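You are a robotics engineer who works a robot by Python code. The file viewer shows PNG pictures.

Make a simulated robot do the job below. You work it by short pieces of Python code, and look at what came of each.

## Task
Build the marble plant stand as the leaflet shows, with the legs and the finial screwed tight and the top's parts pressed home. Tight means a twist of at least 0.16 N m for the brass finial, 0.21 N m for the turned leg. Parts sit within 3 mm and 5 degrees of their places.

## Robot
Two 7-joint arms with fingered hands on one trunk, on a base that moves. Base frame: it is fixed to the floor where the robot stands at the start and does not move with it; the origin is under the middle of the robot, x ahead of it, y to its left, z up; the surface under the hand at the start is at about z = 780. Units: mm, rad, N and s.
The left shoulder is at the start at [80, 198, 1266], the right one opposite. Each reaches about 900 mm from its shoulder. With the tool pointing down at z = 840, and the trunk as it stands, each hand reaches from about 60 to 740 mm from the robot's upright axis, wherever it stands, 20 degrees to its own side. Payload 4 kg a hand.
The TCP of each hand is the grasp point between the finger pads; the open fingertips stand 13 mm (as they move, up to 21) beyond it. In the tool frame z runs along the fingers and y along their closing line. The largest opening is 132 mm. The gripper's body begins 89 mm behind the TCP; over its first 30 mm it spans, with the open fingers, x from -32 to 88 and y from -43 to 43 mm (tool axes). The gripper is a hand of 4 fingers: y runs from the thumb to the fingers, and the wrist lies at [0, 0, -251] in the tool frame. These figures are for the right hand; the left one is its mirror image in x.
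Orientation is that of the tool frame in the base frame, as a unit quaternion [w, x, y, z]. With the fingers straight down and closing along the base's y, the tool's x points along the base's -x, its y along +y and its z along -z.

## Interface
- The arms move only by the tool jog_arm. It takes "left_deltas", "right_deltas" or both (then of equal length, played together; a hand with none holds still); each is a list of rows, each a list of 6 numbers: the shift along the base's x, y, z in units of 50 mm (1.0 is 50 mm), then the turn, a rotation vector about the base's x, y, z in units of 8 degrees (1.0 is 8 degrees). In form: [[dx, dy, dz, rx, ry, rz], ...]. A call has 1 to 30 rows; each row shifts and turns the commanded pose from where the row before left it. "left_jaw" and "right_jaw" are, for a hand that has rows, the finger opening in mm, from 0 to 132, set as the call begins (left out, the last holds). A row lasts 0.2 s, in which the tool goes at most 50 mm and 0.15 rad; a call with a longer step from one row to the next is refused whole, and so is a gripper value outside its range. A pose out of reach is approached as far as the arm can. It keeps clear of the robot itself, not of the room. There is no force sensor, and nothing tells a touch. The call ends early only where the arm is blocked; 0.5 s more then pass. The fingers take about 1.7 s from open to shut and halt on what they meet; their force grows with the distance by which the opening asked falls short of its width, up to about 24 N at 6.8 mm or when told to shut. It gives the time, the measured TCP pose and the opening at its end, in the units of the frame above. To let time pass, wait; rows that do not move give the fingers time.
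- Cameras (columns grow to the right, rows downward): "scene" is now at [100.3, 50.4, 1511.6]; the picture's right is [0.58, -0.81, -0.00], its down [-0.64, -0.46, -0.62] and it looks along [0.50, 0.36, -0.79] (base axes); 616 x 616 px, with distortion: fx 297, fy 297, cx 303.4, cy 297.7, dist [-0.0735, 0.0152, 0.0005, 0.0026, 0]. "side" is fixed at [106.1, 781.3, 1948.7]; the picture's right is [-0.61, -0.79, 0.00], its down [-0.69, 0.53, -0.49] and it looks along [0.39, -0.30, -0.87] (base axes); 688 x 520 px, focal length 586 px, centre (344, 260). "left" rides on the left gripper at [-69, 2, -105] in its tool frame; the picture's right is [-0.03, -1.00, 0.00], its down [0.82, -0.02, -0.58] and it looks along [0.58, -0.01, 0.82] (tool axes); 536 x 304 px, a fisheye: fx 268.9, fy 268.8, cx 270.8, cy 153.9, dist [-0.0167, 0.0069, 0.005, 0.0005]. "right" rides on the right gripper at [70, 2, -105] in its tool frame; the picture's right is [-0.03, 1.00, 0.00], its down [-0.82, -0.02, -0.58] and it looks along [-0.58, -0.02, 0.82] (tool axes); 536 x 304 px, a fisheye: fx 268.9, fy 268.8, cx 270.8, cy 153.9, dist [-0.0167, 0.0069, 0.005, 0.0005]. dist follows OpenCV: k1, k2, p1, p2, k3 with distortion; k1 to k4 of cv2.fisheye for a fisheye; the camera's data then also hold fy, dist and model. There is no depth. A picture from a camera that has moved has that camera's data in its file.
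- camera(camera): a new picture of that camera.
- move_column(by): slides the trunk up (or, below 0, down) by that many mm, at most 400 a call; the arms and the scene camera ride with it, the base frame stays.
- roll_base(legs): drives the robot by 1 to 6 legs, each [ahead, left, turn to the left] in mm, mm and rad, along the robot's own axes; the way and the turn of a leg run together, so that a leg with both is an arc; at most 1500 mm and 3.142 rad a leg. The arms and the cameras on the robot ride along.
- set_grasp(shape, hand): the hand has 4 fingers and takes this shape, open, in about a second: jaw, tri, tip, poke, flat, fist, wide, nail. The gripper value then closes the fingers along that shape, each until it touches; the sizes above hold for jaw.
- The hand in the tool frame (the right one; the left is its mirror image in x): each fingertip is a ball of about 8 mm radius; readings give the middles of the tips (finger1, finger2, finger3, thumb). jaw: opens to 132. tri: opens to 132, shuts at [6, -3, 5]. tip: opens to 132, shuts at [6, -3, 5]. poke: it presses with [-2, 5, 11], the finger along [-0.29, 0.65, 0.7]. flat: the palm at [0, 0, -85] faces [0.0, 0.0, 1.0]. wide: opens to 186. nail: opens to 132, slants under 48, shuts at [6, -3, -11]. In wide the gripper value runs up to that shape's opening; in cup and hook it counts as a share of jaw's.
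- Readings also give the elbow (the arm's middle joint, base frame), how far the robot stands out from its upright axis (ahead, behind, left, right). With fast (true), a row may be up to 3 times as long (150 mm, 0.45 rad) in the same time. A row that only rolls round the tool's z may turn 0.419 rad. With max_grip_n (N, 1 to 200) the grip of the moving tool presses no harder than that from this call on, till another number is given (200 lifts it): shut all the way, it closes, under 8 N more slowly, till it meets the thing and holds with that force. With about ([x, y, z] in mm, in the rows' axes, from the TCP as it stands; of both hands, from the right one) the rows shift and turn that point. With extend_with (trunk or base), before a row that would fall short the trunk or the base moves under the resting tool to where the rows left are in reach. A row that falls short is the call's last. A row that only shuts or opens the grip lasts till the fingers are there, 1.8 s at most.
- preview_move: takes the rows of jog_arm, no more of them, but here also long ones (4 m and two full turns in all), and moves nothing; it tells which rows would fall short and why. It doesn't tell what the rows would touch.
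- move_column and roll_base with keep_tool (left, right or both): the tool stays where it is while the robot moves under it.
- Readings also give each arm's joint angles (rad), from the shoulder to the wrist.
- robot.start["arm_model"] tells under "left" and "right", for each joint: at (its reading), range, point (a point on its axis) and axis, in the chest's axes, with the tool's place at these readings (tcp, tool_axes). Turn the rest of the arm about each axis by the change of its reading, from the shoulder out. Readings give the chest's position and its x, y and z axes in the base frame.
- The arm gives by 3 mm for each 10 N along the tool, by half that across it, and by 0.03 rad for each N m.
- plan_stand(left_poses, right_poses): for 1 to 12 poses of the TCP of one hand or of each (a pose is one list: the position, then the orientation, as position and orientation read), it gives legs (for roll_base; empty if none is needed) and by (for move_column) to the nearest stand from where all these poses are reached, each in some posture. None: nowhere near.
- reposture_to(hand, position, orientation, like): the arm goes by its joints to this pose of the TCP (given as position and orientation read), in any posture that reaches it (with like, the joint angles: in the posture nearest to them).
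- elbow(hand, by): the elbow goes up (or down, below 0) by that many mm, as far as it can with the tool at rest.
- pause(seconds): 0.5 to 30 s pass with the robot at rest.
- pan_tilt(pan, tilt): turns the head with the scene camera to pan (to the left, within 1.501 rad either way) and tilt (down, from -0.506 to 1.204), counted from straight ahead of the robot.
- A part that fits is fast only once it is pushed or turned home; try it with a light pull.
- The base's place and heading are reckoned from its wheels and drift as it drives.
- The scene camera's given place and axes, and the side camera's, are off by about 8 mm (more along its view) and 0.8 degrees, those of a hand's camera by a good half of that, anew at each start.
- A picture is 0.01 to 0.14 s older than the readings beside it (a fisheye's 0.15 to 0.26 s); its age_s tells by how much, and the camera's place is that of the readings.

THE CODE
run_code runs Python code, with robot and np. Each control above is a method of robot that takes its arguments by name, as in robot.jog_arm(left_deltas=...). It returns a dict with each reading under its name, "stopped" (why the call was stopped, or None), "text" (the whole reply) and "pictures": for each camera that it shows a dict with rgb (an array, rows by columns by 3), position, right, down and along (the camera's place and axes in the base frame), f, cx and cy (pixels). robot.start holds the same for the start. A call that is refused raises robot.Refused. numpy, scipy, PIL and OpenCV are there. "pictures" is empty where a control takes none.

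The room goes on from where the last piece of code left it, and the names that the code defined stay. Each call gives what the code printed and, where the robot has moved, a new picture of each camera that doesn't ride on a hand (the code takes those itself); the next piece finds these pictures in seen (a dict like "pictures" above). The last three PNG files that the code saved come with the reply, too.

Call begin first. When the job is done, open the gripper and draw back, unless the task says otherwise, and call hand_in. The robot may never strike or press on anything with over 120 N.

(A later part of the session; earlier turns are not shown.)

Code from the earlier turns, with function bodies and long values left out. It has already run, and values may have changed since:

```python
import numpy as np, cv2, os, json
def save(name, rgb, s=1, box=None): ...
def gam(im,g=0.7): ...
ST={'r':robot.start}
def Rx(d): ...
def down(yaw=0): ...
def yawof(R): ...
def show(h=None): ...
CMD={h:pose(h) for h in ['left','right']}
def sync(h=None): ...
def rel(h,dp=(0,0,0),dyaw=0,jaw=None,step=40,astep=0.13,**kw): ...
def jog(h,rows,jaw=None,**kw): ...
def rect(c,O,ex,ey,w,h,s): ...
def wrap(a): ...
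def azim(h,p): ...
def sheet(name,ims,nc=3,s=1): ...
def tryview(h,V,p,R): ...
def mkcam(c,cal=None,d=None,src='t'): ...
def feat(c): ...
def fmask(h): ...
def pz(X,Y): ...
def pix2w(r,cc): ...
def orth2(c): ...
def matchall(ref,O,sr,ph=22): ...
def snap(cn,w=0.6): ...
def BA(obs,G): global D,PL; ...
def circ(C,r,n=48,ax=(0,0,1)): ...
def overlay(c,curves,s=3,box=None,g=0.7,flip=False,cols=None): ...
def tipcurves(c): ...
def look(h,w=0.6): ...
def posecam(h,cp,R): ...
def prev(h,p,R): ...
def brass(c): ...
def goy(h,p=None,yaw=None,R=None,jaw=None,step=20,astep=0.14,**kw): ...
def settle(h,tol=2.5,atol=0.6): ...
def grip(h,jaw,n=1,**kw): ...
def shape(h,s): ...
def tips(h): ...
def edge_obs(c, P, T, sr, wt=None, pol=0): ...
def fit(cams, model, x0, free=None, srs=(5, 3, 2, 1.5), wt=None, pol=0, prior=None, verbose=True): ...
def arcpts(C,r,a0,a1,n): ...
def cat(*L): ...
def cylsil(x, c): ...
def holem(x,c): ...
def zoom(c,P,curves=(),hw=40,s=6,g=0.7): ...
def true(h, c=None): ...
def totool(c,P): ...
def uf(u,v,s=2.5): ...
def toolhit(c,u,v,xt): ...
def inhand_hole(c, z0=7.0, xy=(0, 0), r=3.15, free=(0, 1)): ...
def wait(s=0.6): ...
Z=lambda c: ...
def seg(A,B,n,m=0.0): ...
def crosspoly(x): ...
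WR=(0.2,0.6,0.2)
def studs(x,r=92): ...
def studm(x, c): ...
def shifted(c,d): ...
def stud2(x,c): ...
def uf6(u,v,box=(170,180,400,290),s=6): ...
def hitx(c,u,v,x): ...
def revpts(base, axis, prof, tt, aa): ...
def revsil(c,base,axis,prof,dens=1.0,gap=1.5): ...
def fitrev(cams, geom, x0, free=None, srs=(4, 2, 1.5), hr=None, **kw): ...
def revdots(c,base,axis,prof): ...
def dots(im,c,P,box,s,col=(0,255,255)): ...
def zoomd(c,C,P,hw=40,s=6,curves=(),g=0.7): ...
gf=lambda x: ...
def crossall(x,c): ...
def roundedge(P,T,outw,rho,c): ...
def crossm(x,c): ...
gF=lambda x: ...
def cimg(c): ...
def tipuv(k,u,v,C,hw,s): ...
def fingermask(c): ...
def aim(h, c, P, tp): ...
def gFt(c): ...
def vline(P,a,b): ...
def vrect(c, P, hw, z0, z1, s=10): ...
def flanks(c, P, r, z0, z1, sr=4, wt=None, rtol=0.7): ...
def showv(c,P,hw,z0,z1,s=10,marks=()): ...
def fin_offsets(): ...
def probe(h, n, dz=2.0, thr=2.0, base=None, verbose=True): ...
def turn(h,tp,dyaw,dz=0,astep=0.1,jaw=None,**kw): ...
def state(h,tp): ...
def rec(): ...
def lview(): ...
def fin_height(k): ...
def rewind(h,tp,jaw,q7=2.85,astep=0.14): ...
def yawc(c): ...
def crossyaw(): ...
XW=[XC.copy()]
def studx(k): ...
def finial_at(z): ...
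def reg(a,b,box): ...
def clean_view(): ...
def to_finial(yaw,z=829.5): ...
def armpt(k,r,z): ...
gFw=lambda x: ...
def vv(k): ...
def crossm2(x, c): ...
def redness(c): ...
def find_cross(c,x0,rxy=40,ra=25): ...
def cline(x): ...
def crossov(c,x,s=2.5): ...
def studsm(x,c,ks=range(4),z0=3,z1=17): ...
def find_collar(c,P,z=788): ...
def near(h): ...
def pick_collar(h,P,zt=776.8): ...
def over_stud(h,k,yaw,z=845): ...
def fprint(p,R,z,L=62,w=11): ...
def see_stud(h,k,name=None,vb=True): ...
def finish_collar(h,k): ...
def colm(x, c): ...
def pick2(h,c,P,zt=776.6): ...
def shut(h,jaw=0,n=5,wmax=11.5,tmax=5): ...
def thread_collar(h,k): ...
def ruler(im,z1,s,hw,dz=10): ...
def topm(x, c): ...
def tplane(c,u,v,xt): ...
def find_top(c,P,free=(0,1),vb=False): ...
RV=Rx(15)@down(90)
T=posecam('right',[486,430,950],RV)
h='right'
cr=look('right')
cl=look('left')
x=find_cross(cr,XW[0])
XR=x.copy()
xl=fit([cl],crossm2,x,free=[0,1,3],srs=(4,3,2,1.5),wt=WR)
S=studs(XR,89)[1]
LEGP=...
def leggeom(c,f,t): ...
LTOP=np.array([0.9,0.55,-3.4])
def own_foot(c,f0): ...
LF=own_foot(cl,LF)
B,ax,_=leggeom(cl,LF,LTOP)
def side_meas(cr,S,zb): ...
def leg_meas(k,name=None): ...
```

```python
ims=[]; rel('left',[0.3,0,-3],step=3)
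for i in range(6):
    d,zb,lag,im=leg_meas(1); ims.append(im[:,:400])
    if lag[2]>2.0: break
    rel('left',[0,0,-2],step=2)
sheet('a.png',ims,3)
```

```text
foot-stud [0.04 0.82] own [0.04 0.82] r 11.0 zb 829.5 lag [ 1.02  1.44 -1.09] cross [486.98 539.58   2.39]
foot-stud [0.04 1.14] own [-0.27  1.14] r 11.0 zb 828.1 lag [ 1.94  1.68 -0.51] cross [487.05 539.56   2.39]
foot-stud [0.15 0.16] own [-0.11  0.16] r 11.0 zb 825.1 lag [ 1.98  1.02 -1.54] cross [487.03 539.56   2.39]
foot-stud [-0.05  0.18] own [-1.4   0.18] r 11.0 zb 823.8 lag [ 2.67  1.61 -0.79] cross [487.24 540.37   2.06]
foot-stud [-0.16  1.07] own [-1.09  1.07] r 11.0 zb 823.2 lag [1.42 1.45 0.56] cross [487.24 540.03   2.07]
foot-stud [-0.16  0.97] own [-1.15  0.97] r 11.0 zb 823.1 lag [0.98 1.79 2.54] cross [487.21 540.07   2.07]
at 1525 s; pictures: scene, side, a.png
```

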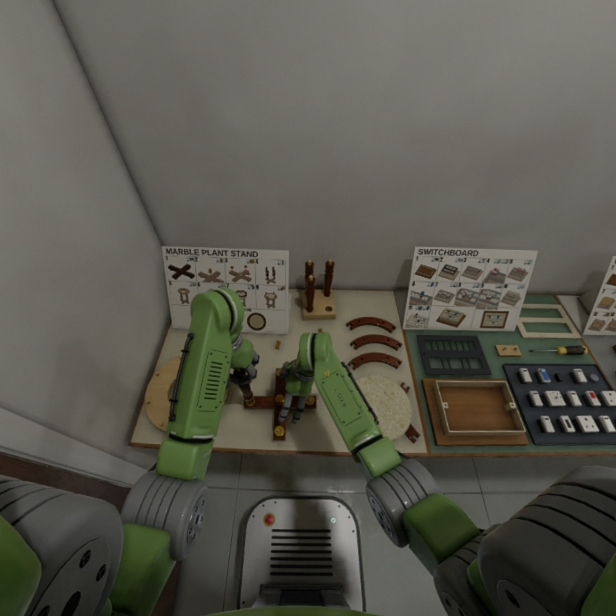

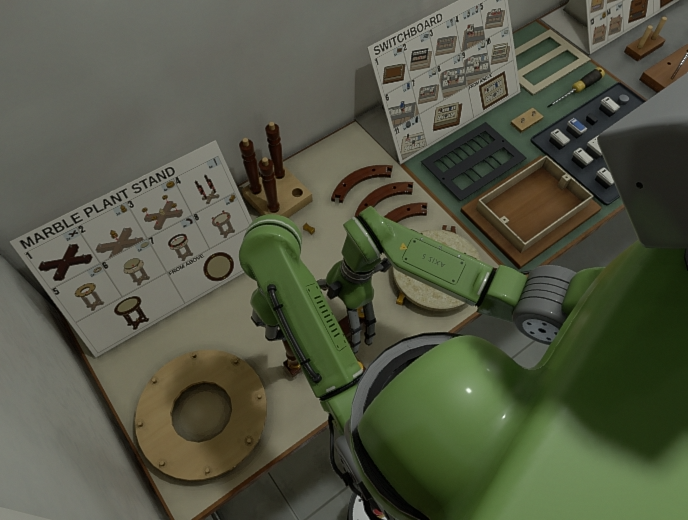

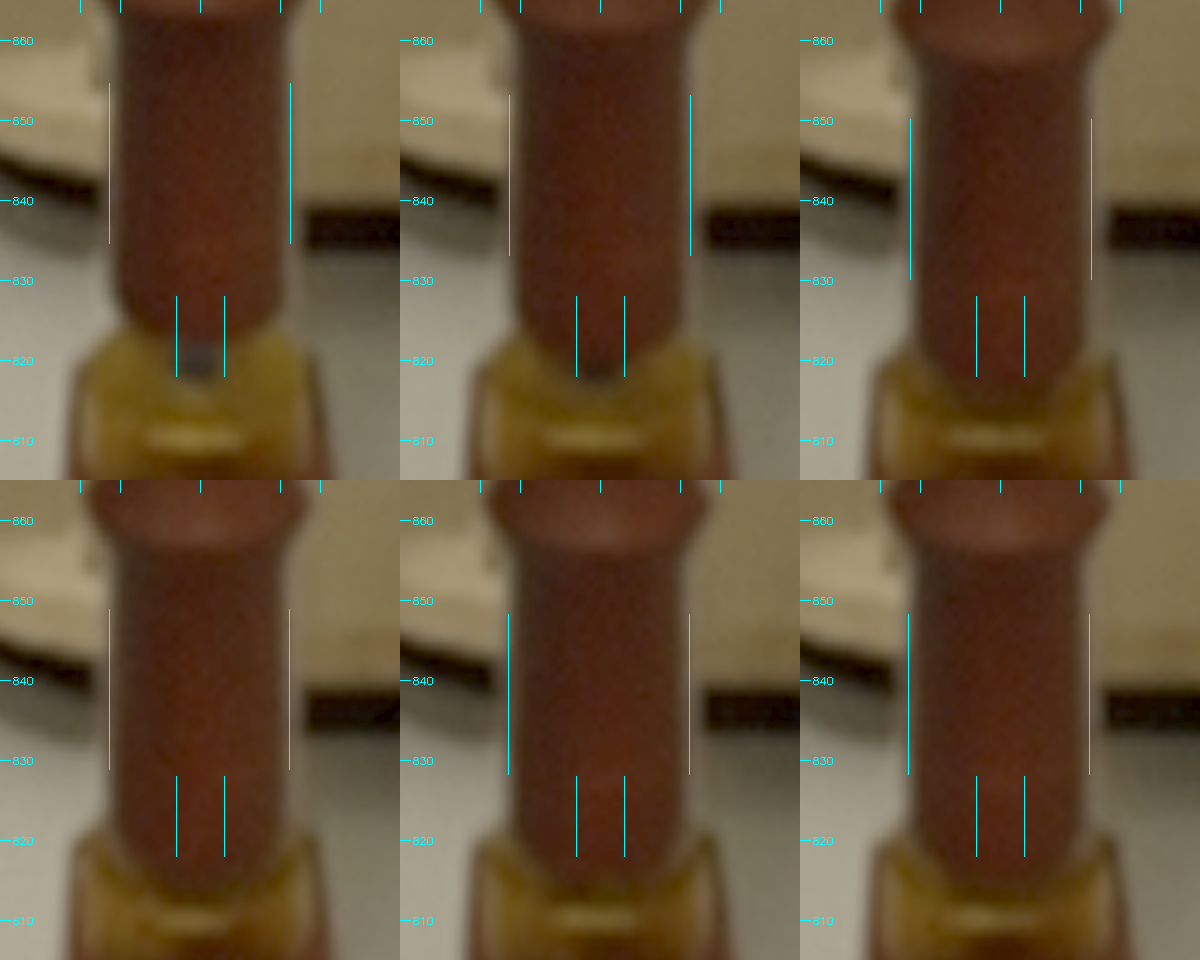

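```python
rel('right',[0,-20,0],step=5); rel('left',[0,0,0.8])
def vmatch(A,B,r0,r1,s=8,m=60):
    f=lambda I:cv2.GaussianBlur(np.log(I.astype(np.float32)+5),(0,0),3)
    A=f(A);B=f(B); T=A[r0:r1,24:-24]; a=max(0,r0-m); sc=cv2.matchTemplate(B[a:r1+m],T,cv2.TM_SQDIFF); i,j=np.unravel_index(sc.argmin(),sc.shape)
    return (j-24)/s,-(i+a-r0)/s
def side(k,ref=None):
    cr=look('right'); xr=fit([cr],crossm2,XW[0],free=[0,1,3],srs=(5,3,2,1.5),wt=WR,verbose=False); S=studs(xr,89)[k]
    im,_=vrect(cr,S,20,800,890,8); out=''
    if ref is not None: out='bead %s collar %s'%(vmatch(ref,im,120,290),vmatch(ref,im,590,690,m=24))
    print('cross',xr[[0,1,3]],out); XW[0]=xr
    return im
ref=side(1); ims=[ruler(gam(ref,0.6),890,8,20)]; h='left'; state(h,LTOP)
for i in range(2):
    turn(h,LTOP[:2],-95,dz=-0.26,astep=0.08); state(h,LTOP); ims.append(ruler(gam(side(1,ref),0.6),890,8,20))
sheet('a.png',ims,3)
```

```text
cross [487.64 540.02   2.07] 
yaw 180 q7 0.66 z 1009.5 e [1.01 1.59 1.66] rot [ 0.18  0.03 -0.03] w 6.0 tips [[-17.5, 7.3, 3.2], [-19.3, -5.4, 2.6]]
yaw 85 q7 -0.84 z 1010.4 e [3.5  1.92 2.84] rot [ 0.22 -0.22  0.03] w 5.9 tips [[-17.9, 7.6, 3.0], [-20.2, -4.4, 3.2]]
cross [487.53 541.73   1.21] bead (np.float64(0.0), np.float64(-0.25)) collar (np.float64(0.125), np.float64(-0.25))
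yaw -10 q7 -2.47 z 1009.4 e [5.5  2.1  2.16] rot [ 0.15 -0.41  0.14] w 6.0 tips [[-18.6, 9.8, 2.6], [-20.2, -4.4, 3.2]]
cross [489.1  540.71   0.2 ] bead (np.float64(0.125), np.float64(-1.875)) collar (np.float64(0.25), np.float64(-0.375))
at 1539 s; pictures: scene, side, a.png
```

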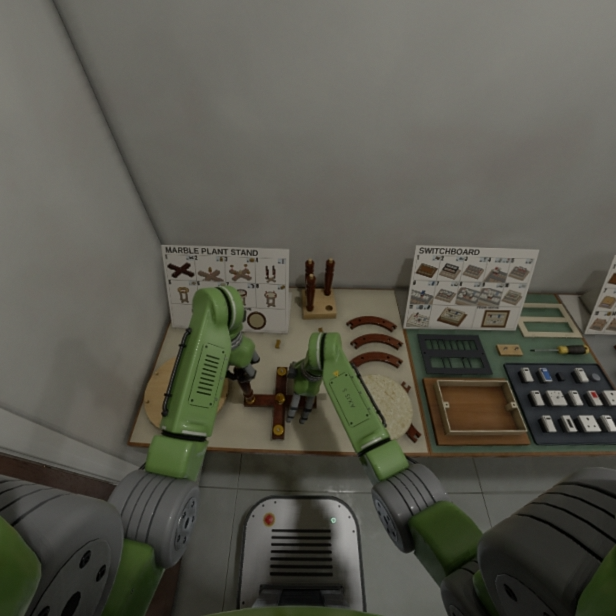

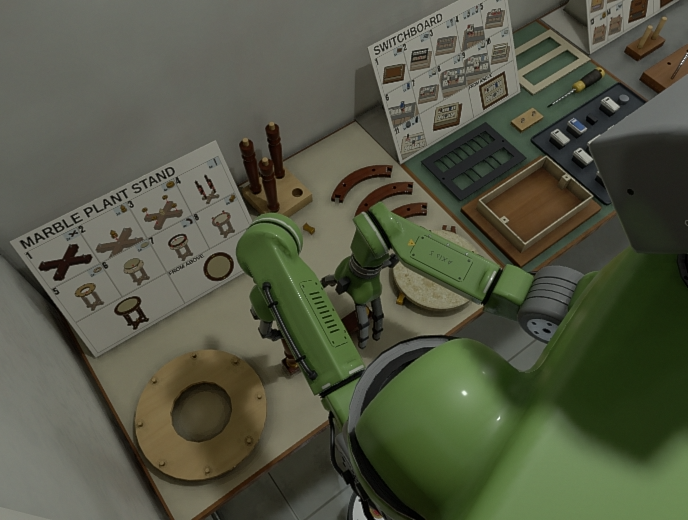

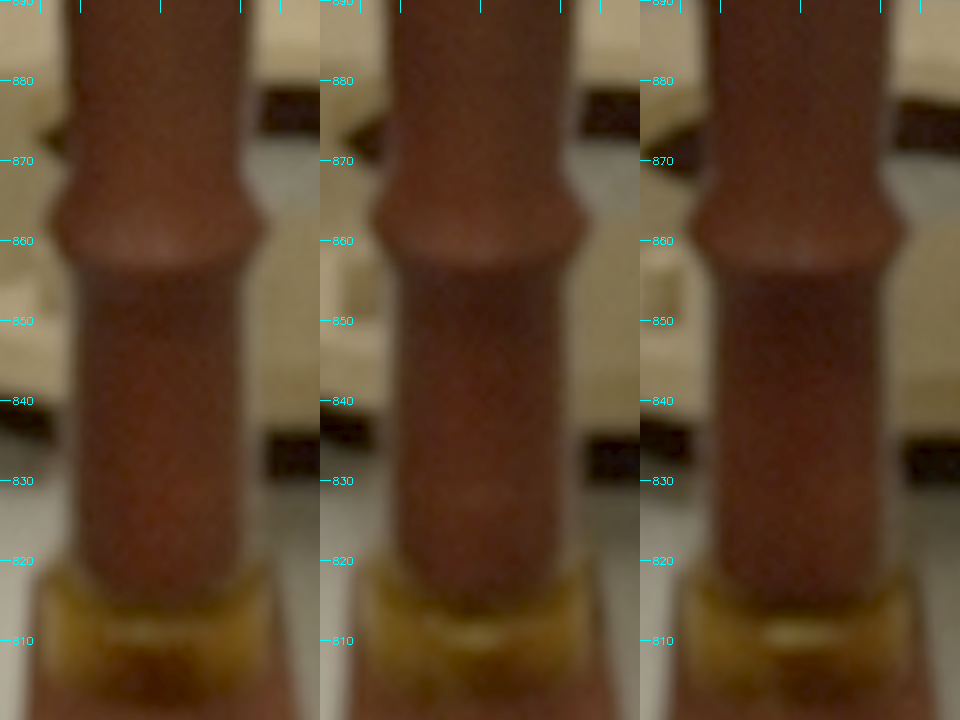

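```python
h='left'; LEGP[1]=(0,12); LEGP[2]=(34,12)
def beadz(im):
    p=np.log(im[:,160-48:160+48].astype(float).mean((1,2))+5); g=np.gradient(cv2.GaussianBlur(p[:,None],(0,0),3)[:,0]); z=890-(np.arange(len(p))+.5)/8
    s=(z>846)&(z<862); i=np.where(s)[0][g[s].argmin()]; w=np.clip(-g[i-6:i+7]+0.5*g[i],0,None); zb=(z[i-6:i+7]*w).sum()/w.sum()
    q=im[:,160-48:160+48].astype(float).mean(1); y=cv2.GaussianBlur((q[:,1]/q[:,0])[:,None],(0,0),3)[:,0]; g=np.gradient(y); s=(z>805)&(z<822); j=np.where(s)[0][g[s].argmax()]
    return round(zb,2),round(z[j],2)
def side(k,ref=None):
    cr=look('right'); xr=fit([cr],crossm2,XW[0],free=[0,1,3],srs=(5,3,2,1.5),wt=WR,verbose=False); S=studs(xr,89)[k]
    im,_=vrect(cr,S,20,800,890,8); print('cross',xr[[0,1,3]],'bead,foot',beadz(im)); XW[0]=xr
    return ruler(gam(im,0.6),890,8,20)
print(beadz(ref))
rel(h,[0,0,2.0]); grip(h,30); wait(0.3); c=look(h); P=find_top(c,c['kp']+[0,0,3.5],(0,1,2)); print('top',P,'tool',totool(c,P),'stud',studs(XW[0],89)[1]); i1=overlay(c,[circ(P,15)],1.5,flip=True)
ims=[side(1)]
sync(h); d=rewind(h,(0,0),30) if False else None
dq=np.degrees(2.8-ST['r'][h+'_joint angles'][6]); 
for i in range(2):
    turn(h,(0,0),dq/2,astep=0.14); c=look(h); P2=find_top(c,P,(0,1)); print('top',P2,'tool',totool(c,P2),'q7',c['q'][6])
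i2=overlay(c,[circ(P2,15)],1.5,flip=True); ims.append(side(1))
sheet('a.png',[i1,i2],2); sheet('b.png',ims,2)
```

```text
(np.float64(856.67), np.float64(812.56))
top [ 489.48  627.21 1013.91] tool [-2.67  4.91 -5.97] stud [488.79 629.71 809.  ]
cross [489.   541.37   0.59] bead,foot (np.float64(856.33), np.float64(812.44))
top [ 487.05  628.33 1013.91] tool [-1.65 -3.81 -4.35] q7 -0.106
top [ 487.23  626.83 1013.91] tool [ 1.77  3.02 -2.9 ] q7 2.487
cross [488.74 540.86   0.48] bead,foot (np.float64(855.84), np.float64(812.56))
at 1553 s; pictures: scene, side, a.png, b.png
```

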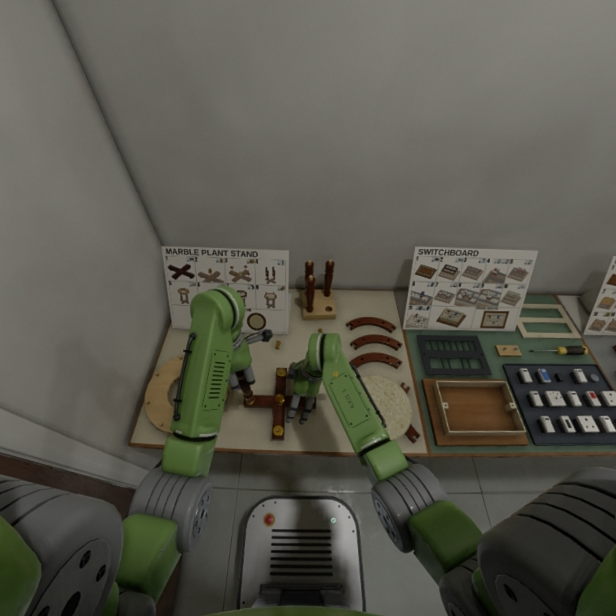

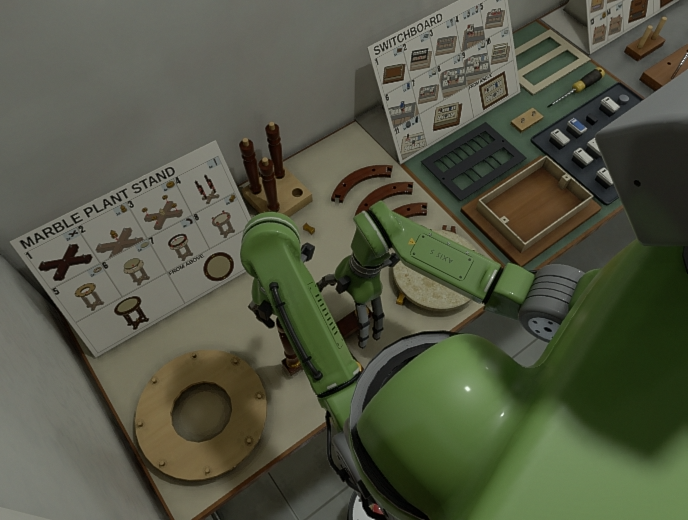

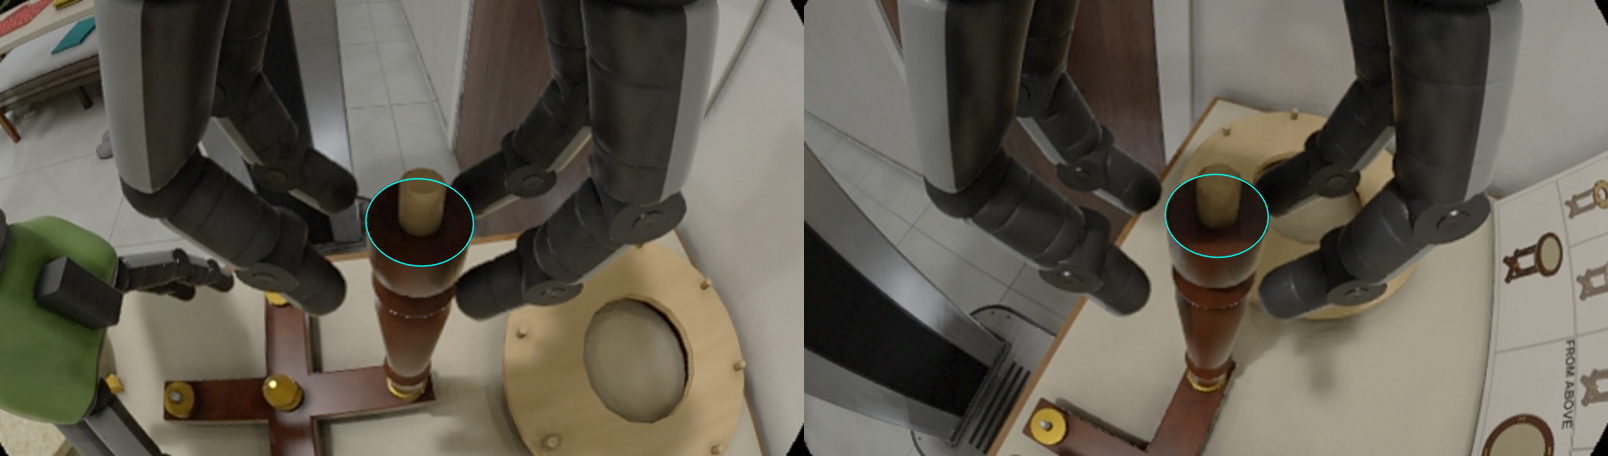

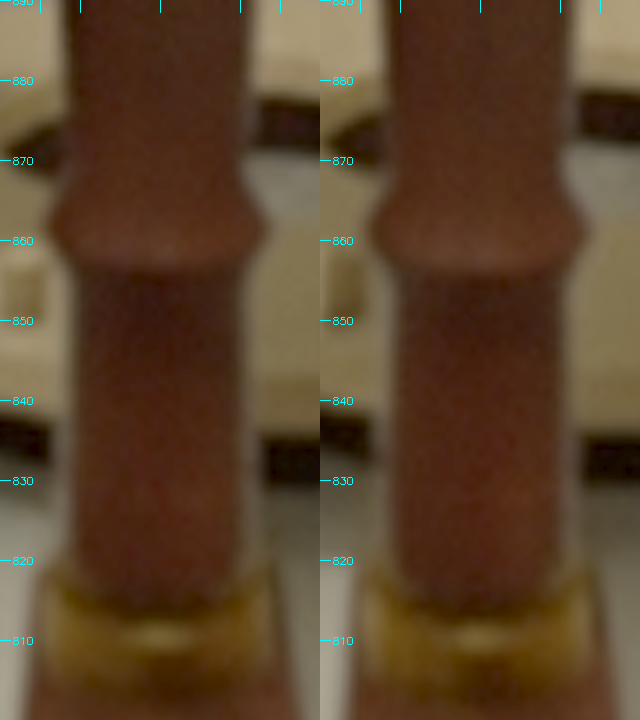

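```python
h='right'; RV=Rx(15)@down(90+XW[0][3]); A=armpt(3,75,806); print(A)
goy(h,[A[0],A[1],860],R=RV,step=8); grip(h,48,max_grip_n=200); goy(h,[A[0],A[1],832],step=6); c=look(h)
x=fit([c],crossm2,XW[0],free=[0,1,3],srs=(5,3,2,1.5),wt=WR); XW[0]=x; A=armpt(3,75,806); d=A-c['kp']; print(d); assert np.linalg.norm(d[:2])<5
rel(h,d,step=5); grip(h,40); c=look(h); print(c['kp'],[(c['kp']+c['kR']@t).round(1) for t in tips(h)])
x=fit([c],crossm2,XW[0],free=[0,1,3],srs=(5,3,2,1.5),wt=WR); save('a.png',crossov(c,x))
ims=[side(1)]; sheet('b.png',ims,1)
```

```text
[489.36 465.86 806.  ]
fit [488.87 543.9  809.     0.47 108.83  16.97  20.  ] n 67 med px 0.18
[  1.51   2.1  -26.2 ]
[489.71 469.21 803.76] [array([461.7, 452.9, 794.1]), array([461.6, 488. , 803. ]), array([518.2, 488.4, 804.1]), array([518.2, 453.1, 792.8])]
fit [488.96 543.29 809.     0.38 108.83  16.97  20.  ] n 60 med px 0.19
code144:5: RuntimeWarning: invalid value encountered in divide
  q=im[:,160-48:160+48].astype(float).mean(1); y=cv2.GaussianBlur((q[:,1]/q[:,0])[:,None],(0,0),3)[:,0]; g=np.gradient(y); s=(z>805)&(z<822); j=np.where(s)[0][g[s].argmax()]
cross [489.   543.17   0.38] bead,foot (np.float64(849.5), np.float64(813.06))
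at 1563 s; pictures: scene, side, a.png, b.png
```

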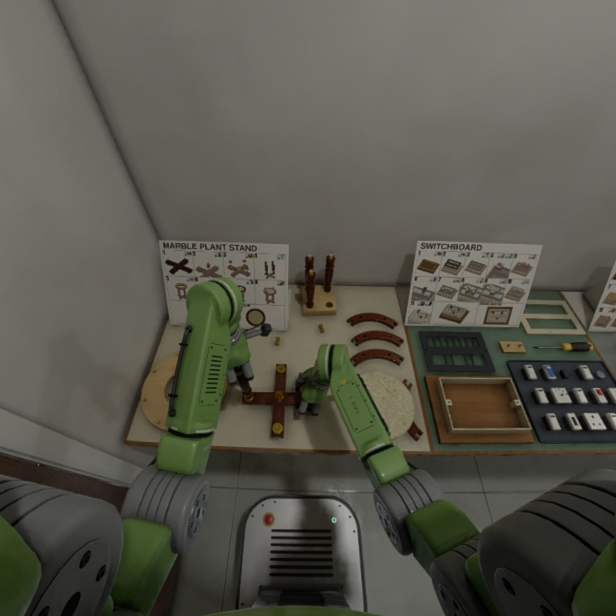

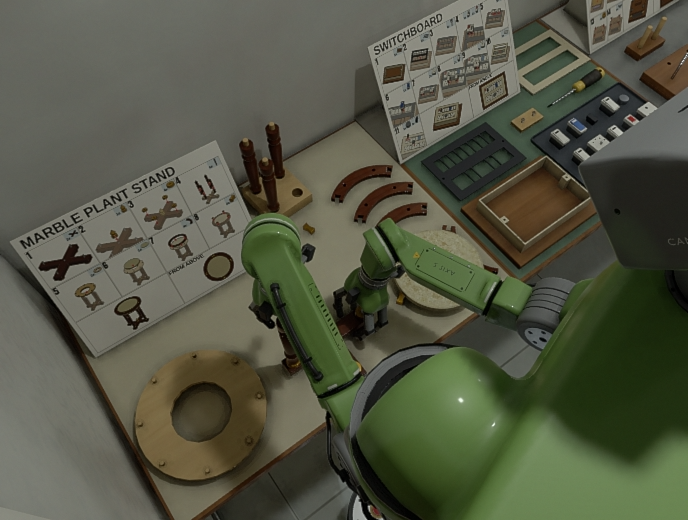

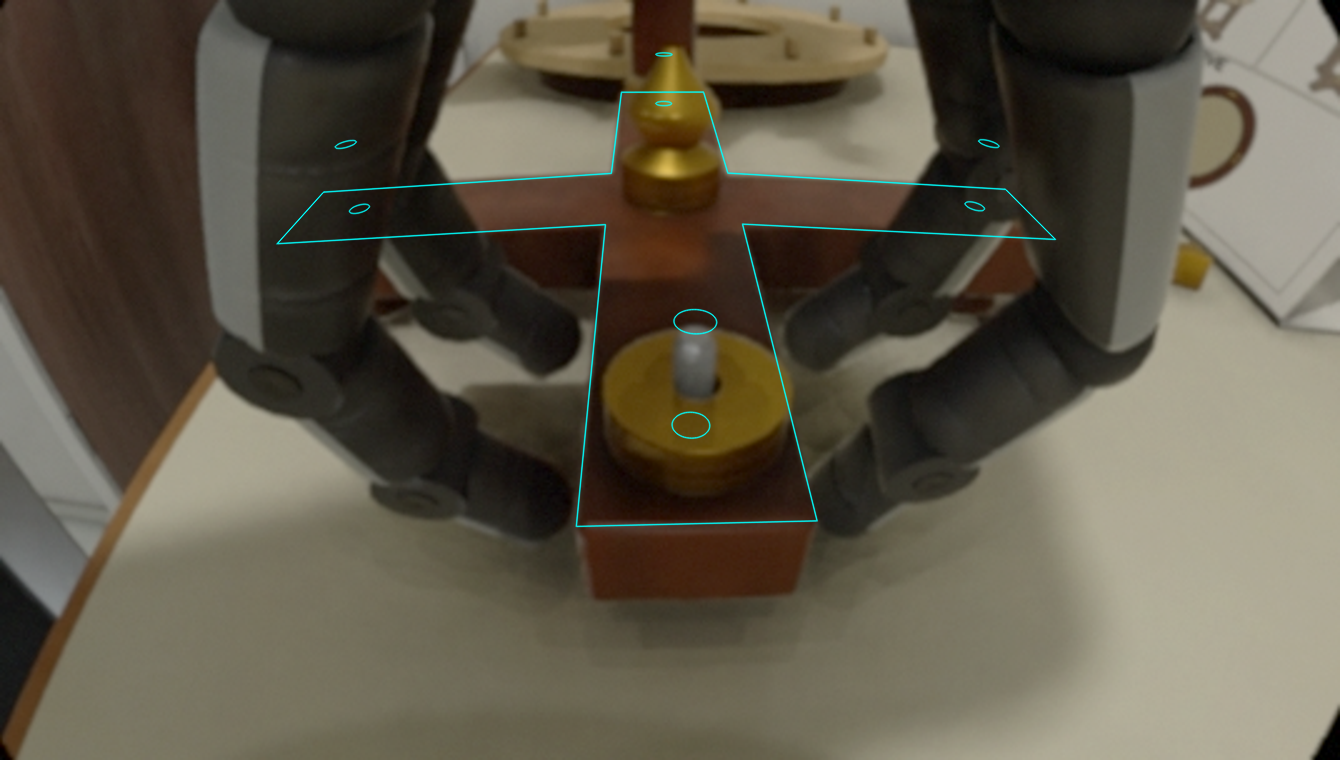

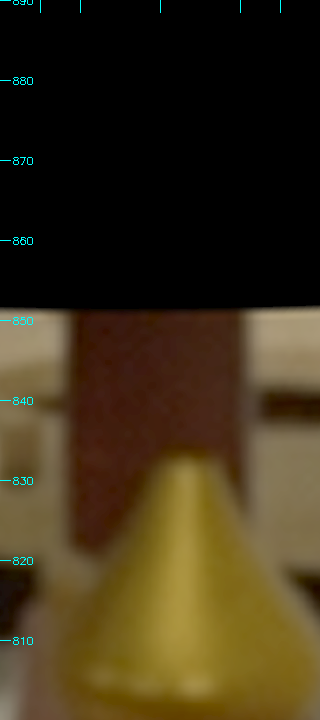

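```python
def turn2(h,dyaw,dp=(0,0,0),astep=0.1,jaw=None,**kw):
    n=max(1,int(np.ceil(abs(np.radians(dyaw))/astep))); dp=np.array(dp,float)
    return jog(h,[[*map(float,dp/n/50),0.,0.,float(dyaw/n/8)]]*n,jaw,**kw)
def upright(h,c):
    # small turn that brings the tool axis back to the vertical
    return np.cross(c['kR'][:,2],[0,0,-1])
def centre_top(h,zt,n=3,tol=1.0,zoff=4.5):
    for i in range(n):
        c=look(h); P=find_top(c,[c['kp'][0],c['kp'][1],zt]); d=P-c['kp']-[0,0,zoff]
        if np.linalg.norm(d[:2])>9: raise Exception('top off %s'%d)
        if np.linalg.norm(d[:2])<tol and abs(d[2])<1.5: break
        rel(h,d*0.8,step=3)
    return c,P
def wind(h,zt,q7=2.75):
    sg=1 if h=='left' else -1
    grip(h,38); c,P=centre_top(h,zt,1,2.0)
    for i in range(4):
        dq=np.degrees(q7-sg*ST['r'][h+'_joint angles'][6])
        if dq<12: break
        c=look(h,0.5); d=P-c['kp']-[0,0,4.5]; turn2(h,min(dq,165),d*0.7,astep=0.14)
    return centre_top(h,zt)
def crossR(h='right'):
    cr=look(h,0.0); xr=fit([cr],crossm2,XW[0],free=[0,1,3],srs=(5,3,2,1.5),wt=WR,verbose=False); XW[0]=xr; return xr,cr
def run_stroke(h,zt,seg=80,push=1.2,g=10,nmax=4,watch='right',kk=3):
    c,P=wind(h,zt); A=P.copy(); grip(h,0,max_grip_n=g); wait(0.5); c=look(h); z0=c['kp'][2]; rel(h,[0,0,-push]); tot=0; sg=1 if h=='left' else -1
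    print('top',P,'tool',totool(c,P))
    for i in range(nmax):
        room=np.degrees(sg*ST['r'][h+'_joint angles'][6]+2.8); a=min(seg,room)
        if a<15: break
        d=(A-c['kp'])[:2]*0.7; turn2(h,-a,[d[0],d[1],-a/360],astep=0.1); tot+=a; c=look(h); s=''
        if watch: xr,cr=crossR(watch); s='cross %s arm in hand %.1f tipsR %s'%(xr[[0,1,3]],totool(cr,armpt(kk,89,809))[1],tips(watch)[:,1])
        print('%3d'%tot,'off',(c['kp']-A)[:2],'z %.1f'%c['kp'][2],'lagz %.1f'%(c['kp']-CMD[h][0])[2],'yawerr %.2f'%wrap(yawof(c['kR'])-yawof(CMD[h][1])),'w',ST['r'][h+'_width'],s)
    rel(h,[0,0,push]); return tot
LZ=1012.5
t=run_stroke('left',LZ); LZ-=t/360
t=run_stroke('left',LZ); LZ-=t/360; print(LZ)
c=look('left'); save('a.png',overlay(c,[],2,flip=True))
```

```text
top [ 488.67  626.87 1012.5 ] tool [-0.97  0.47 -5.79]
 80 off [-2.01  2.58] z 1007.2 lagz 2.1 yawerr 0.40 w 0.9 cross [489.07 544.35   0.9 ] arm in hand -0.8 tipsR [ 28.2  28.  -28.6 -28.3]
160 off [1.21 0.93] z 1007.5 lagz 2.6 yawerr 0.73 w 0.0 cross [490.62 545.82  -0.17] arm in hand -0.6 tipsR [ 28.2  28.  -28.6 -28.3]
240 off [-0.76  0.54] z 1007.1 lagz 2.4 yawerr 0.58 w 0.0 cross [490.19 546.03  -0.12] arm in hand -0.4 tipsR [ 28.2  28.  -28.6 -28.3]
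320 off [-0.77 -0.09] z 1007.2 lagz 2.7 yawerr 0.17 w 0.0 cross [490.13 545.98   0.05] arm in hand -0.5 tipsR [ 28.2  28.  -28.6 -28.3]
top [ 487.3   628.68 1011.61] tool [ 0.36 -0.85 -3.61]
 80 off [1.88 1.67] z 1007.5 lagz 3.8 yawerr 0.51 w 7.1 cross [490.35 545.34  -0.01] arm in hand -0.7 tipsR [ 28.2  28.  -28.6 -28.3]
160 off [-1.54  0.48] z 1006.6 lagz 3.0 yawerr 0.59 w 7.4 cross [488.23 545.23   1.59] arm in hand -1.1 tipsR [ 28.2  28.  -28.6 -28.3]
240 off [ 1.02 -1.34] z 1007.2 lagz 3.9 yawerr 0.60 w 7.0 cross [490.13 545.44   0.49] arm in hand -1.3 tipsR [ 28.2  28.  -28.6 -28.3]
320 off [ 0.1  -0.18] z 1006.7 lagz 3.5 yawerr 0.88 w 6.9 cross [490.41 545.59   0.42] arm in hand -1.4 tipsR [ 28.2  28.  -28.6 -28.3]
1010.7222222222222
at 1621 s; pictures: scene, side, a.png
```

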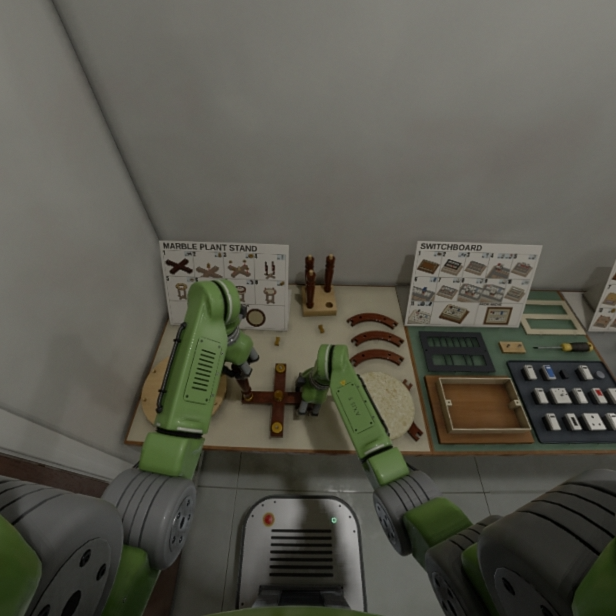

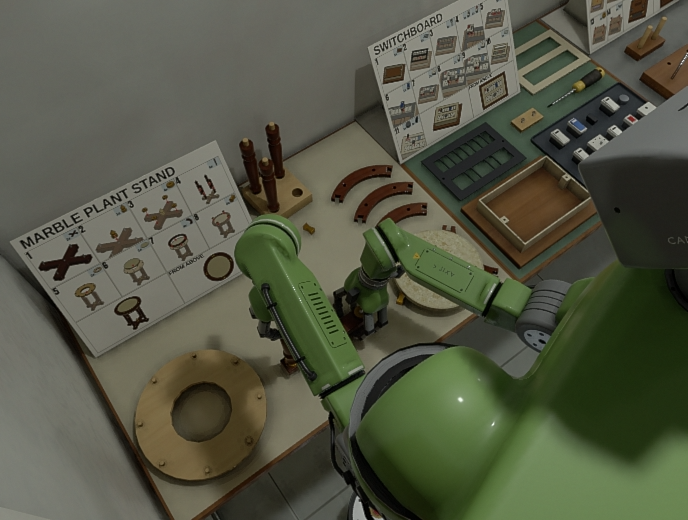

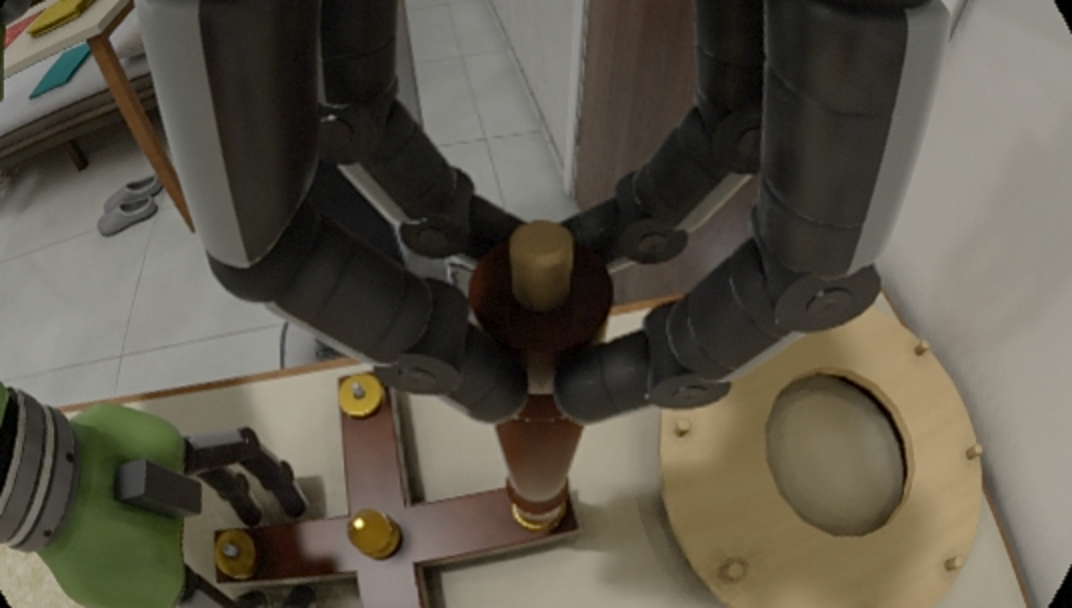

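```python
t=run_stroke('left',LZ); LZ-=t/360; print(tips('left').tolist())
c=look('left'); i1=overlay(c,[],1.5,flip=True)
t=run_stroke('left',LZ); LZ-=t/360; print(LZ,tips('left').tolist())
c=look('left'); i2=overlay(c,[],1.5,flip=True); cr=look('right'); sheet('a.png',[i1,i2,overlay(cr,[],1.5,flip=True)],2)
```

```text
top [ 488.85  630.44 1010.72] tool [-0.49  0.64 -6.24]
 80 off [1.16 0.37] z 1005.0 lagz 5.6 yawerr 0.84 w 3.5 cross [491.29 546.17   0.74] arm in hand -2.8 tipsR [ 28.2  28.  -28.6 -28.3]
160 off [-2.43 -0.12] z 1004.8 lagz 5.6 yawerr 1.23 w 0.0 cross [490.   546.52   1.67] arm in hand -3.1 tipsR [ 28.2  28.  -28.6 -28.3]
240 off [0.14 0.37] z 1006.4 lagz 7.4 yawerr 1.23 w 0.0 cross [491.91 548.27   0.55] arm in hand -3.2 tipsR [ 28.2  28.  -28.6 -28.3]
320 off [-0.17 -0.03] z 1004.8 lagz 6.1 yawerr 1.22 w 0.0 cross [492.26 549.28   0.26] arm in hand -3.1 tipsR [ 28.2  28.  -28.6 -28.3]
[[-17.7, 7.9, 5.0], [17.6, 8.0, 5.2], [17.9, -9.0, 5.9], [-20.5, -4.4, 4.4]]
top [ 490.06  633.03 1009.83] tool [-0.17  1.   -5.83]
 80 off [-0.64  0.08] z 1004.2 lagz 8.1 yawerr 1.39 w 7.4 cross [491.42 548.92   1.02] arm in hand -3.4 tipsR [ 28.2  28.  -28.6 -28.3]
160 off [ 0.5  -0.59] z 1004.8 lagz 9.0 yawerr 1.48 w 6.7 cross [492.16 550.18   0.35] arm in hand -3.0 tipsR [ 28.2  28.  -28.6 -28.3]
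240 off [0.93 0.45] z 1004.5 lagz 8.8 yawerr 1.26 w 6.6 cross [492.94 551.41   0.03] arm in hand -3.3 tipsR [ 28.2  28.  -28.6 -28.3]
320 off [ 0.6  -1.59] z 1003.6 lagz 8.1 yawerr 1.61 w 5.3 cross [492.14 548.97  -0.2 ] arm in hand -2.0 tipsR [ 28.2  28.  -28.6 -28.3]
1008.9444444444443 [[-17.3, 8.0, 3.5], [18.5, 6.7, 3.7], [18.1, -9.0, 4.3], [-20.5, -6.0, 4.4]]
at 1694 s; pictures: scene, side, a.png
```

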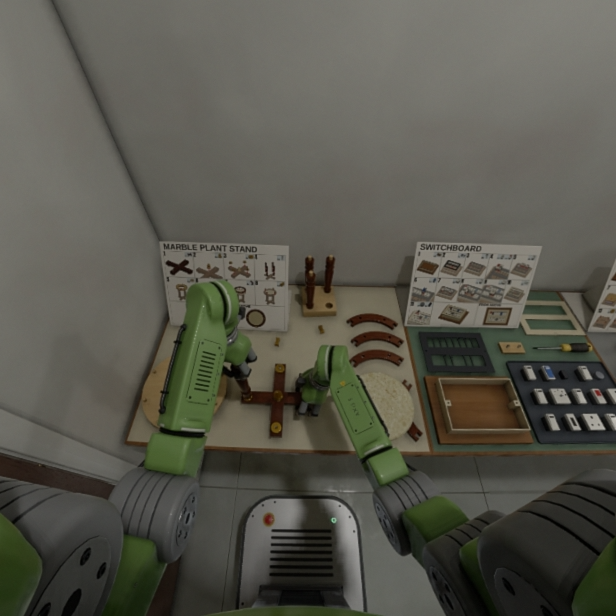

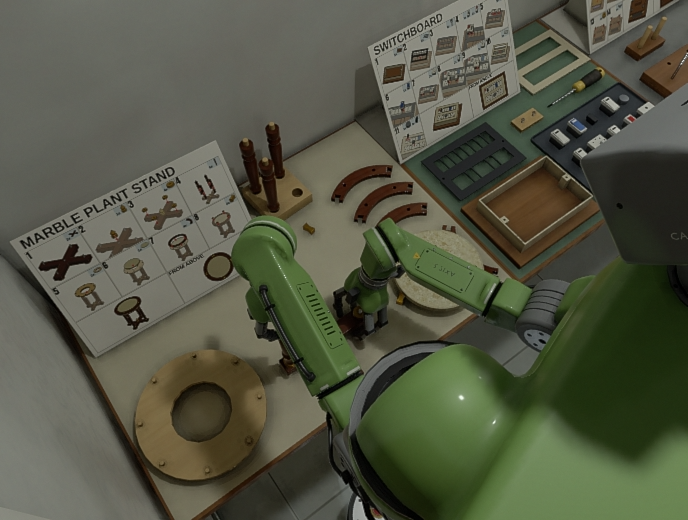

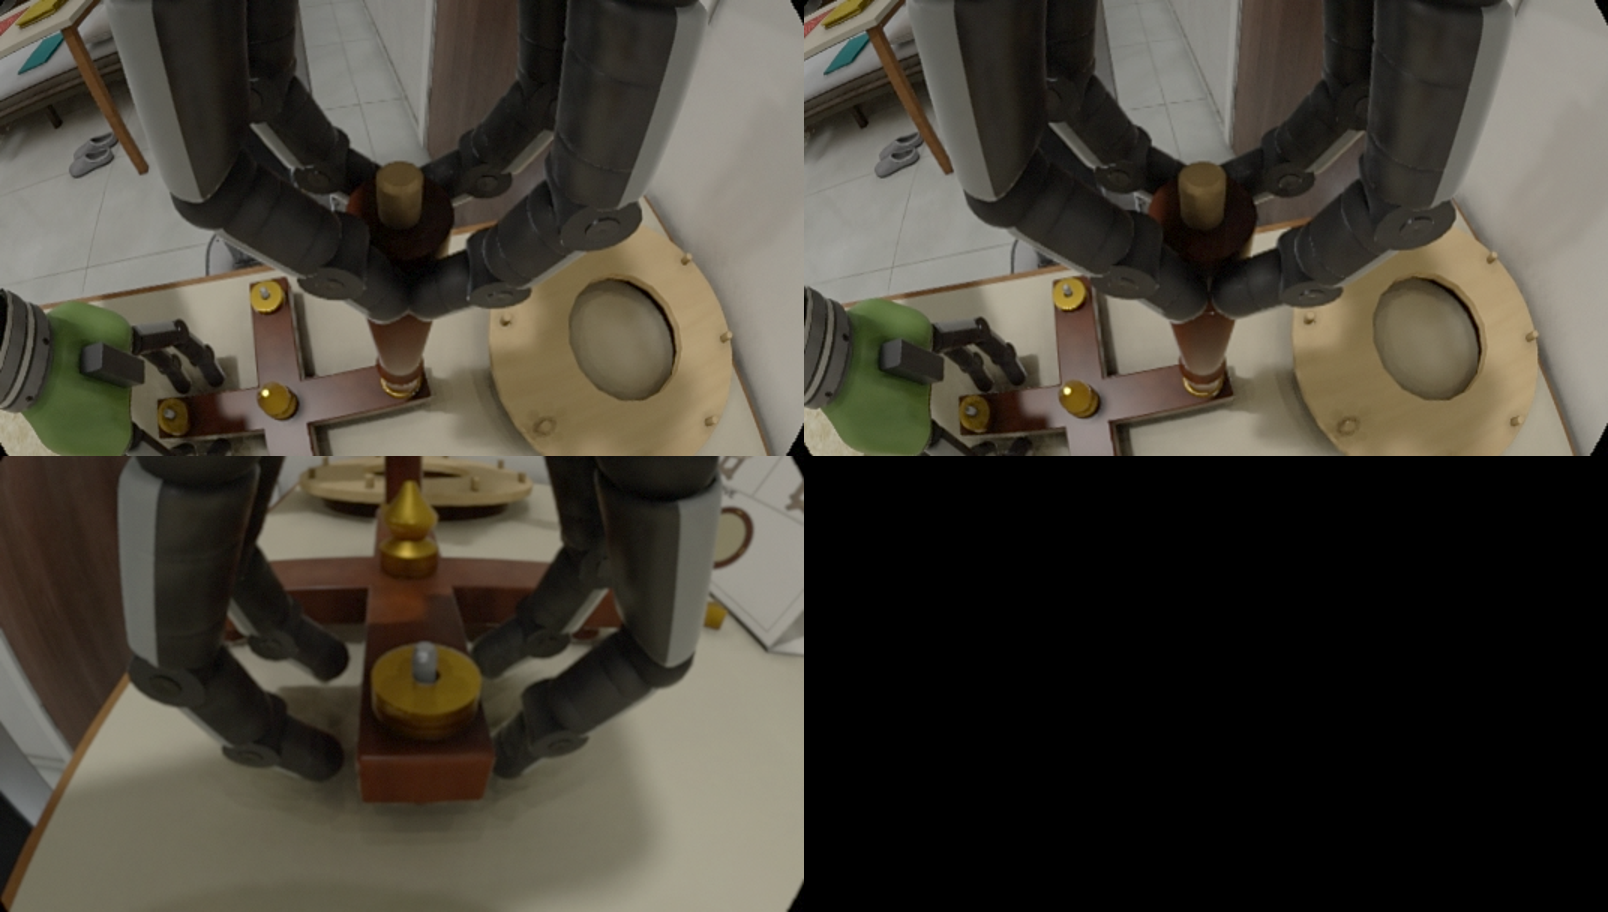

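```python
grip('left',38); sync('left')
h='right'; sync(h); grip(h,60); rel(h,[0,0,40],step=6); goy(h,[495,498,872],step=8); grip(h,132); 
im=side(1); cr=look('right'); S=studs(XW[0],89)[1]
goy(h,[540,505,862],R=Rx(15)@down(105),step=8,astep=0.06); im2=side(1); cr2=look('right')
sheet('a.png',[im,im2],2); save('b.png',zoom(cr2,S+[0,0,20],hw=50,s=9))
```

```text
cross [491.32 545.56   0.15] bead,foot (np.float64(852.74), np.float64(813.19))
cross [491.42 546.25  -0.06] bead,foot (np.float64(852.99), np.float64(813.69))
at 1705 s; pictures: scene, side, a.png, b.png
```

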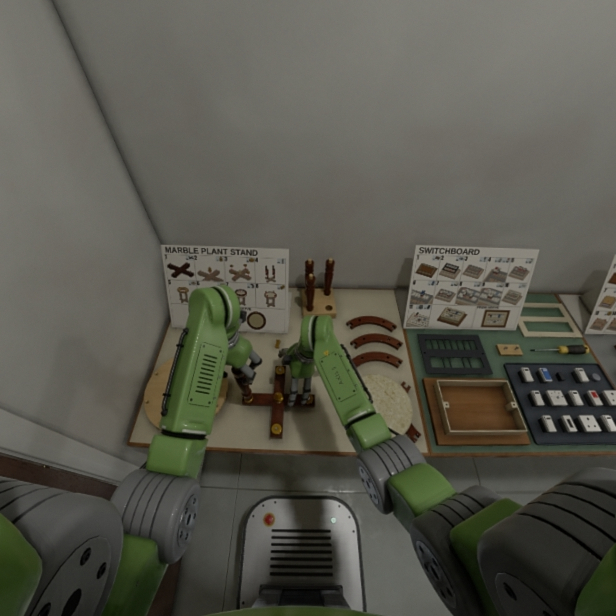

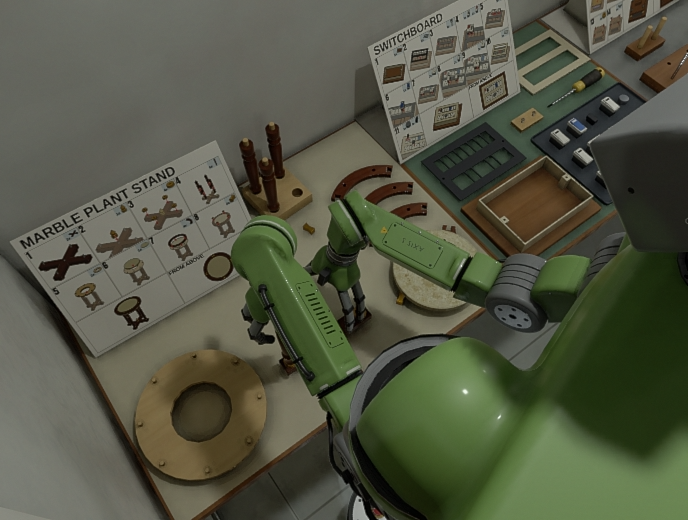

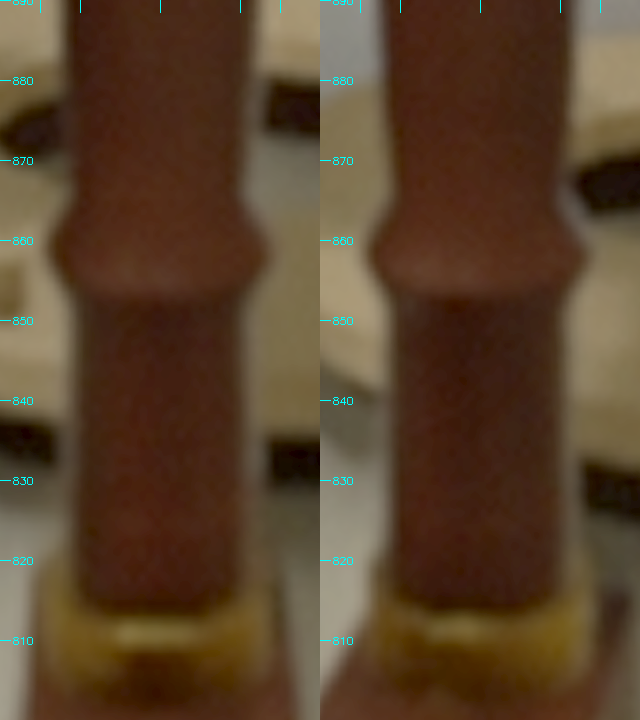

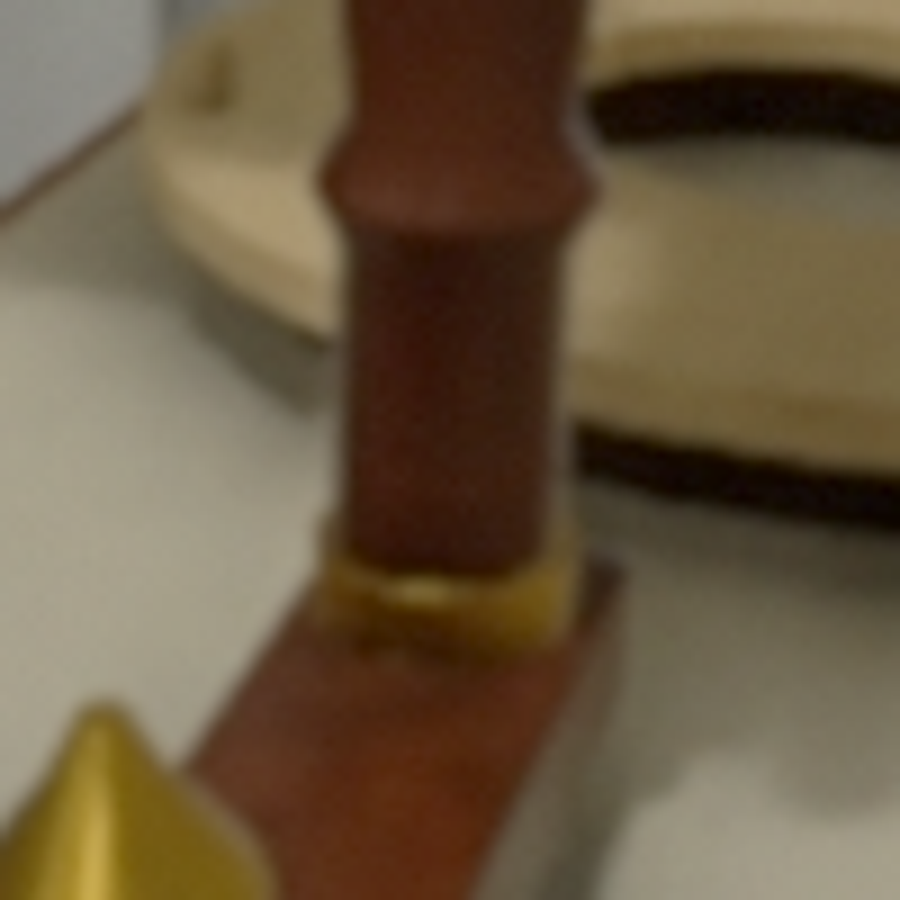

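```python
def set_stop(kk=3,r=75,jaw=36):
    h='right'; RV=Rx(15)@down(90+XW[0][3]); A=armpt(kk,r,806)
    goy(h,[A[0],A[1],865],R=RV,jaw=52,step=8,astep=0.08); goy(h,[A[0],A[1],832],step=6); x,c=crossR(); c=look(h); A=armpt(kk,r,806); d=A-c['kp']; assert np.linalg.norm(d[:2])<6
    rel(h,d,step=5); wait(0.5); x,c=crossR(); o=totool(c,armpt(kk,r,809))[1]
    if abs(o)>1: rel(h,c['kR'][:,1]*o*0.8,step=3)
    grip(h,jaw); wait(0.5); x,c=crossR(); print('stop set',c['kp'],'arm in hand %.1f'%totool(c,armpt(kk,r,809))[1],tips(h)[:,1])
set_stop()
h='left'; LZ=1009
c,P=wind(h,LZ,q7=1.6); A=P.copy(); grip(h,0,max_grip_n=12); wait(0.5); c=look(h); sync(h); print(totool(c,P),tips(h).tolist())
def gauge(kk=3):
    xr,cr=crossR(); return 'cross %s arm %.2f %.2f tipsR %s handR %s'%(xr[[0,1,3]],totool(cr,armpt(kk,93,809))[1],totool(cr,armpt(kk,57,809))[1],tips('right')[:,1],cr['kp'][:2])
print(gauge()); tot=0
for i in range(8):
    turn2(h,-12,astep=0.06); tot+=12; c=look(h); print(tot,'off',(c['kp']-A)[:2],'yawerr %.2f'%wrap(yawof(c['kR'])-yawof(CMD[h][1])),'w',ST['r'][h+'_width'],gauge())
```

```text
stop set [492.76 470.63 807.01] arm in hand 0.3 [ 26.2  25.5 -25.8 -25.6]
[ 0.71  0.95 -4.67] [[-17.7, 11.7, 3.2], [17.9, 8.0, 3.1], [17.8, -6.8, 4.1], [-19.5, -7.5, 3.4]]
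cross [492.59 550.07  -0.05] arm 0.30 0.39 tipsR [ 26.2  25.5 -25.8 -25.6] handR [492.84 470.63]
12 off [ 0.17 -0.57] yawerr 0.30 w 6.3 cross [493.25 553.92  -1.07] arm 1.29 0.75 tipsR [ 26.2  25.5 -25.8 -25.6] handR [492.85 470.63]
24 off [-0.09 -0.92] yawerr 0.28 w 6.2 cross [493.28 554.33  -1.03] arm 1.26 0.74 tipsR [ 26.2  25.5 -25.8 -25.6] handR [492.89 470.68]
36 off [-0.49  0.  ] yawerr 0.22 w 5.9 cross [492.64 554.1   -0.92] arm 1.60 1.14 tipsR [ 27.6  25.5 -25.8 -25.6] handR [492.78 470.72]
48 off [-0.58 -0.45] yawerr 0.06 w 4.9 cross [492.38 553.63  -0.95] arm 1.77 1.30 tipsR [ 26.   25.5 -25.8 -25.6] handR [492.64 470.64]
60 off [-0.07 -0.92] yawerr 0.32 w 2.6 cross [492.5  554.45  -0.51] arm 1.14 0.96 tipsR [ 26.   25.5 -25.8 -25.6] handR [492.85 470.68]
72 off [-1.08  0.26] yawerr 0.29 w 0.0 cross [492.28 555.54  -0.77] arm 1.68 1.33 tipsR [ 27.7  27.4 -25.8 -25.6] handR [492.74 470.68]
84 off [-0.7  -0.09] yawerr 0.28 w 0.0 cross [492.55 554.53  -0.69] arm 1.38 1.09 tipsR [ 26.7  27.4 -25.8 -25.6] handR [492.85 470.64]
96 off [-0.94  1.05] yawerr -0.03 w 0.0 cross [492.78 554.87  -1.2 ] arm 1.78 1.17 tipsR [ 25.9  27.4 -25.8 -25.6] handR [492.65 470.63]
at 1743 s; pictures: scene, side
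```

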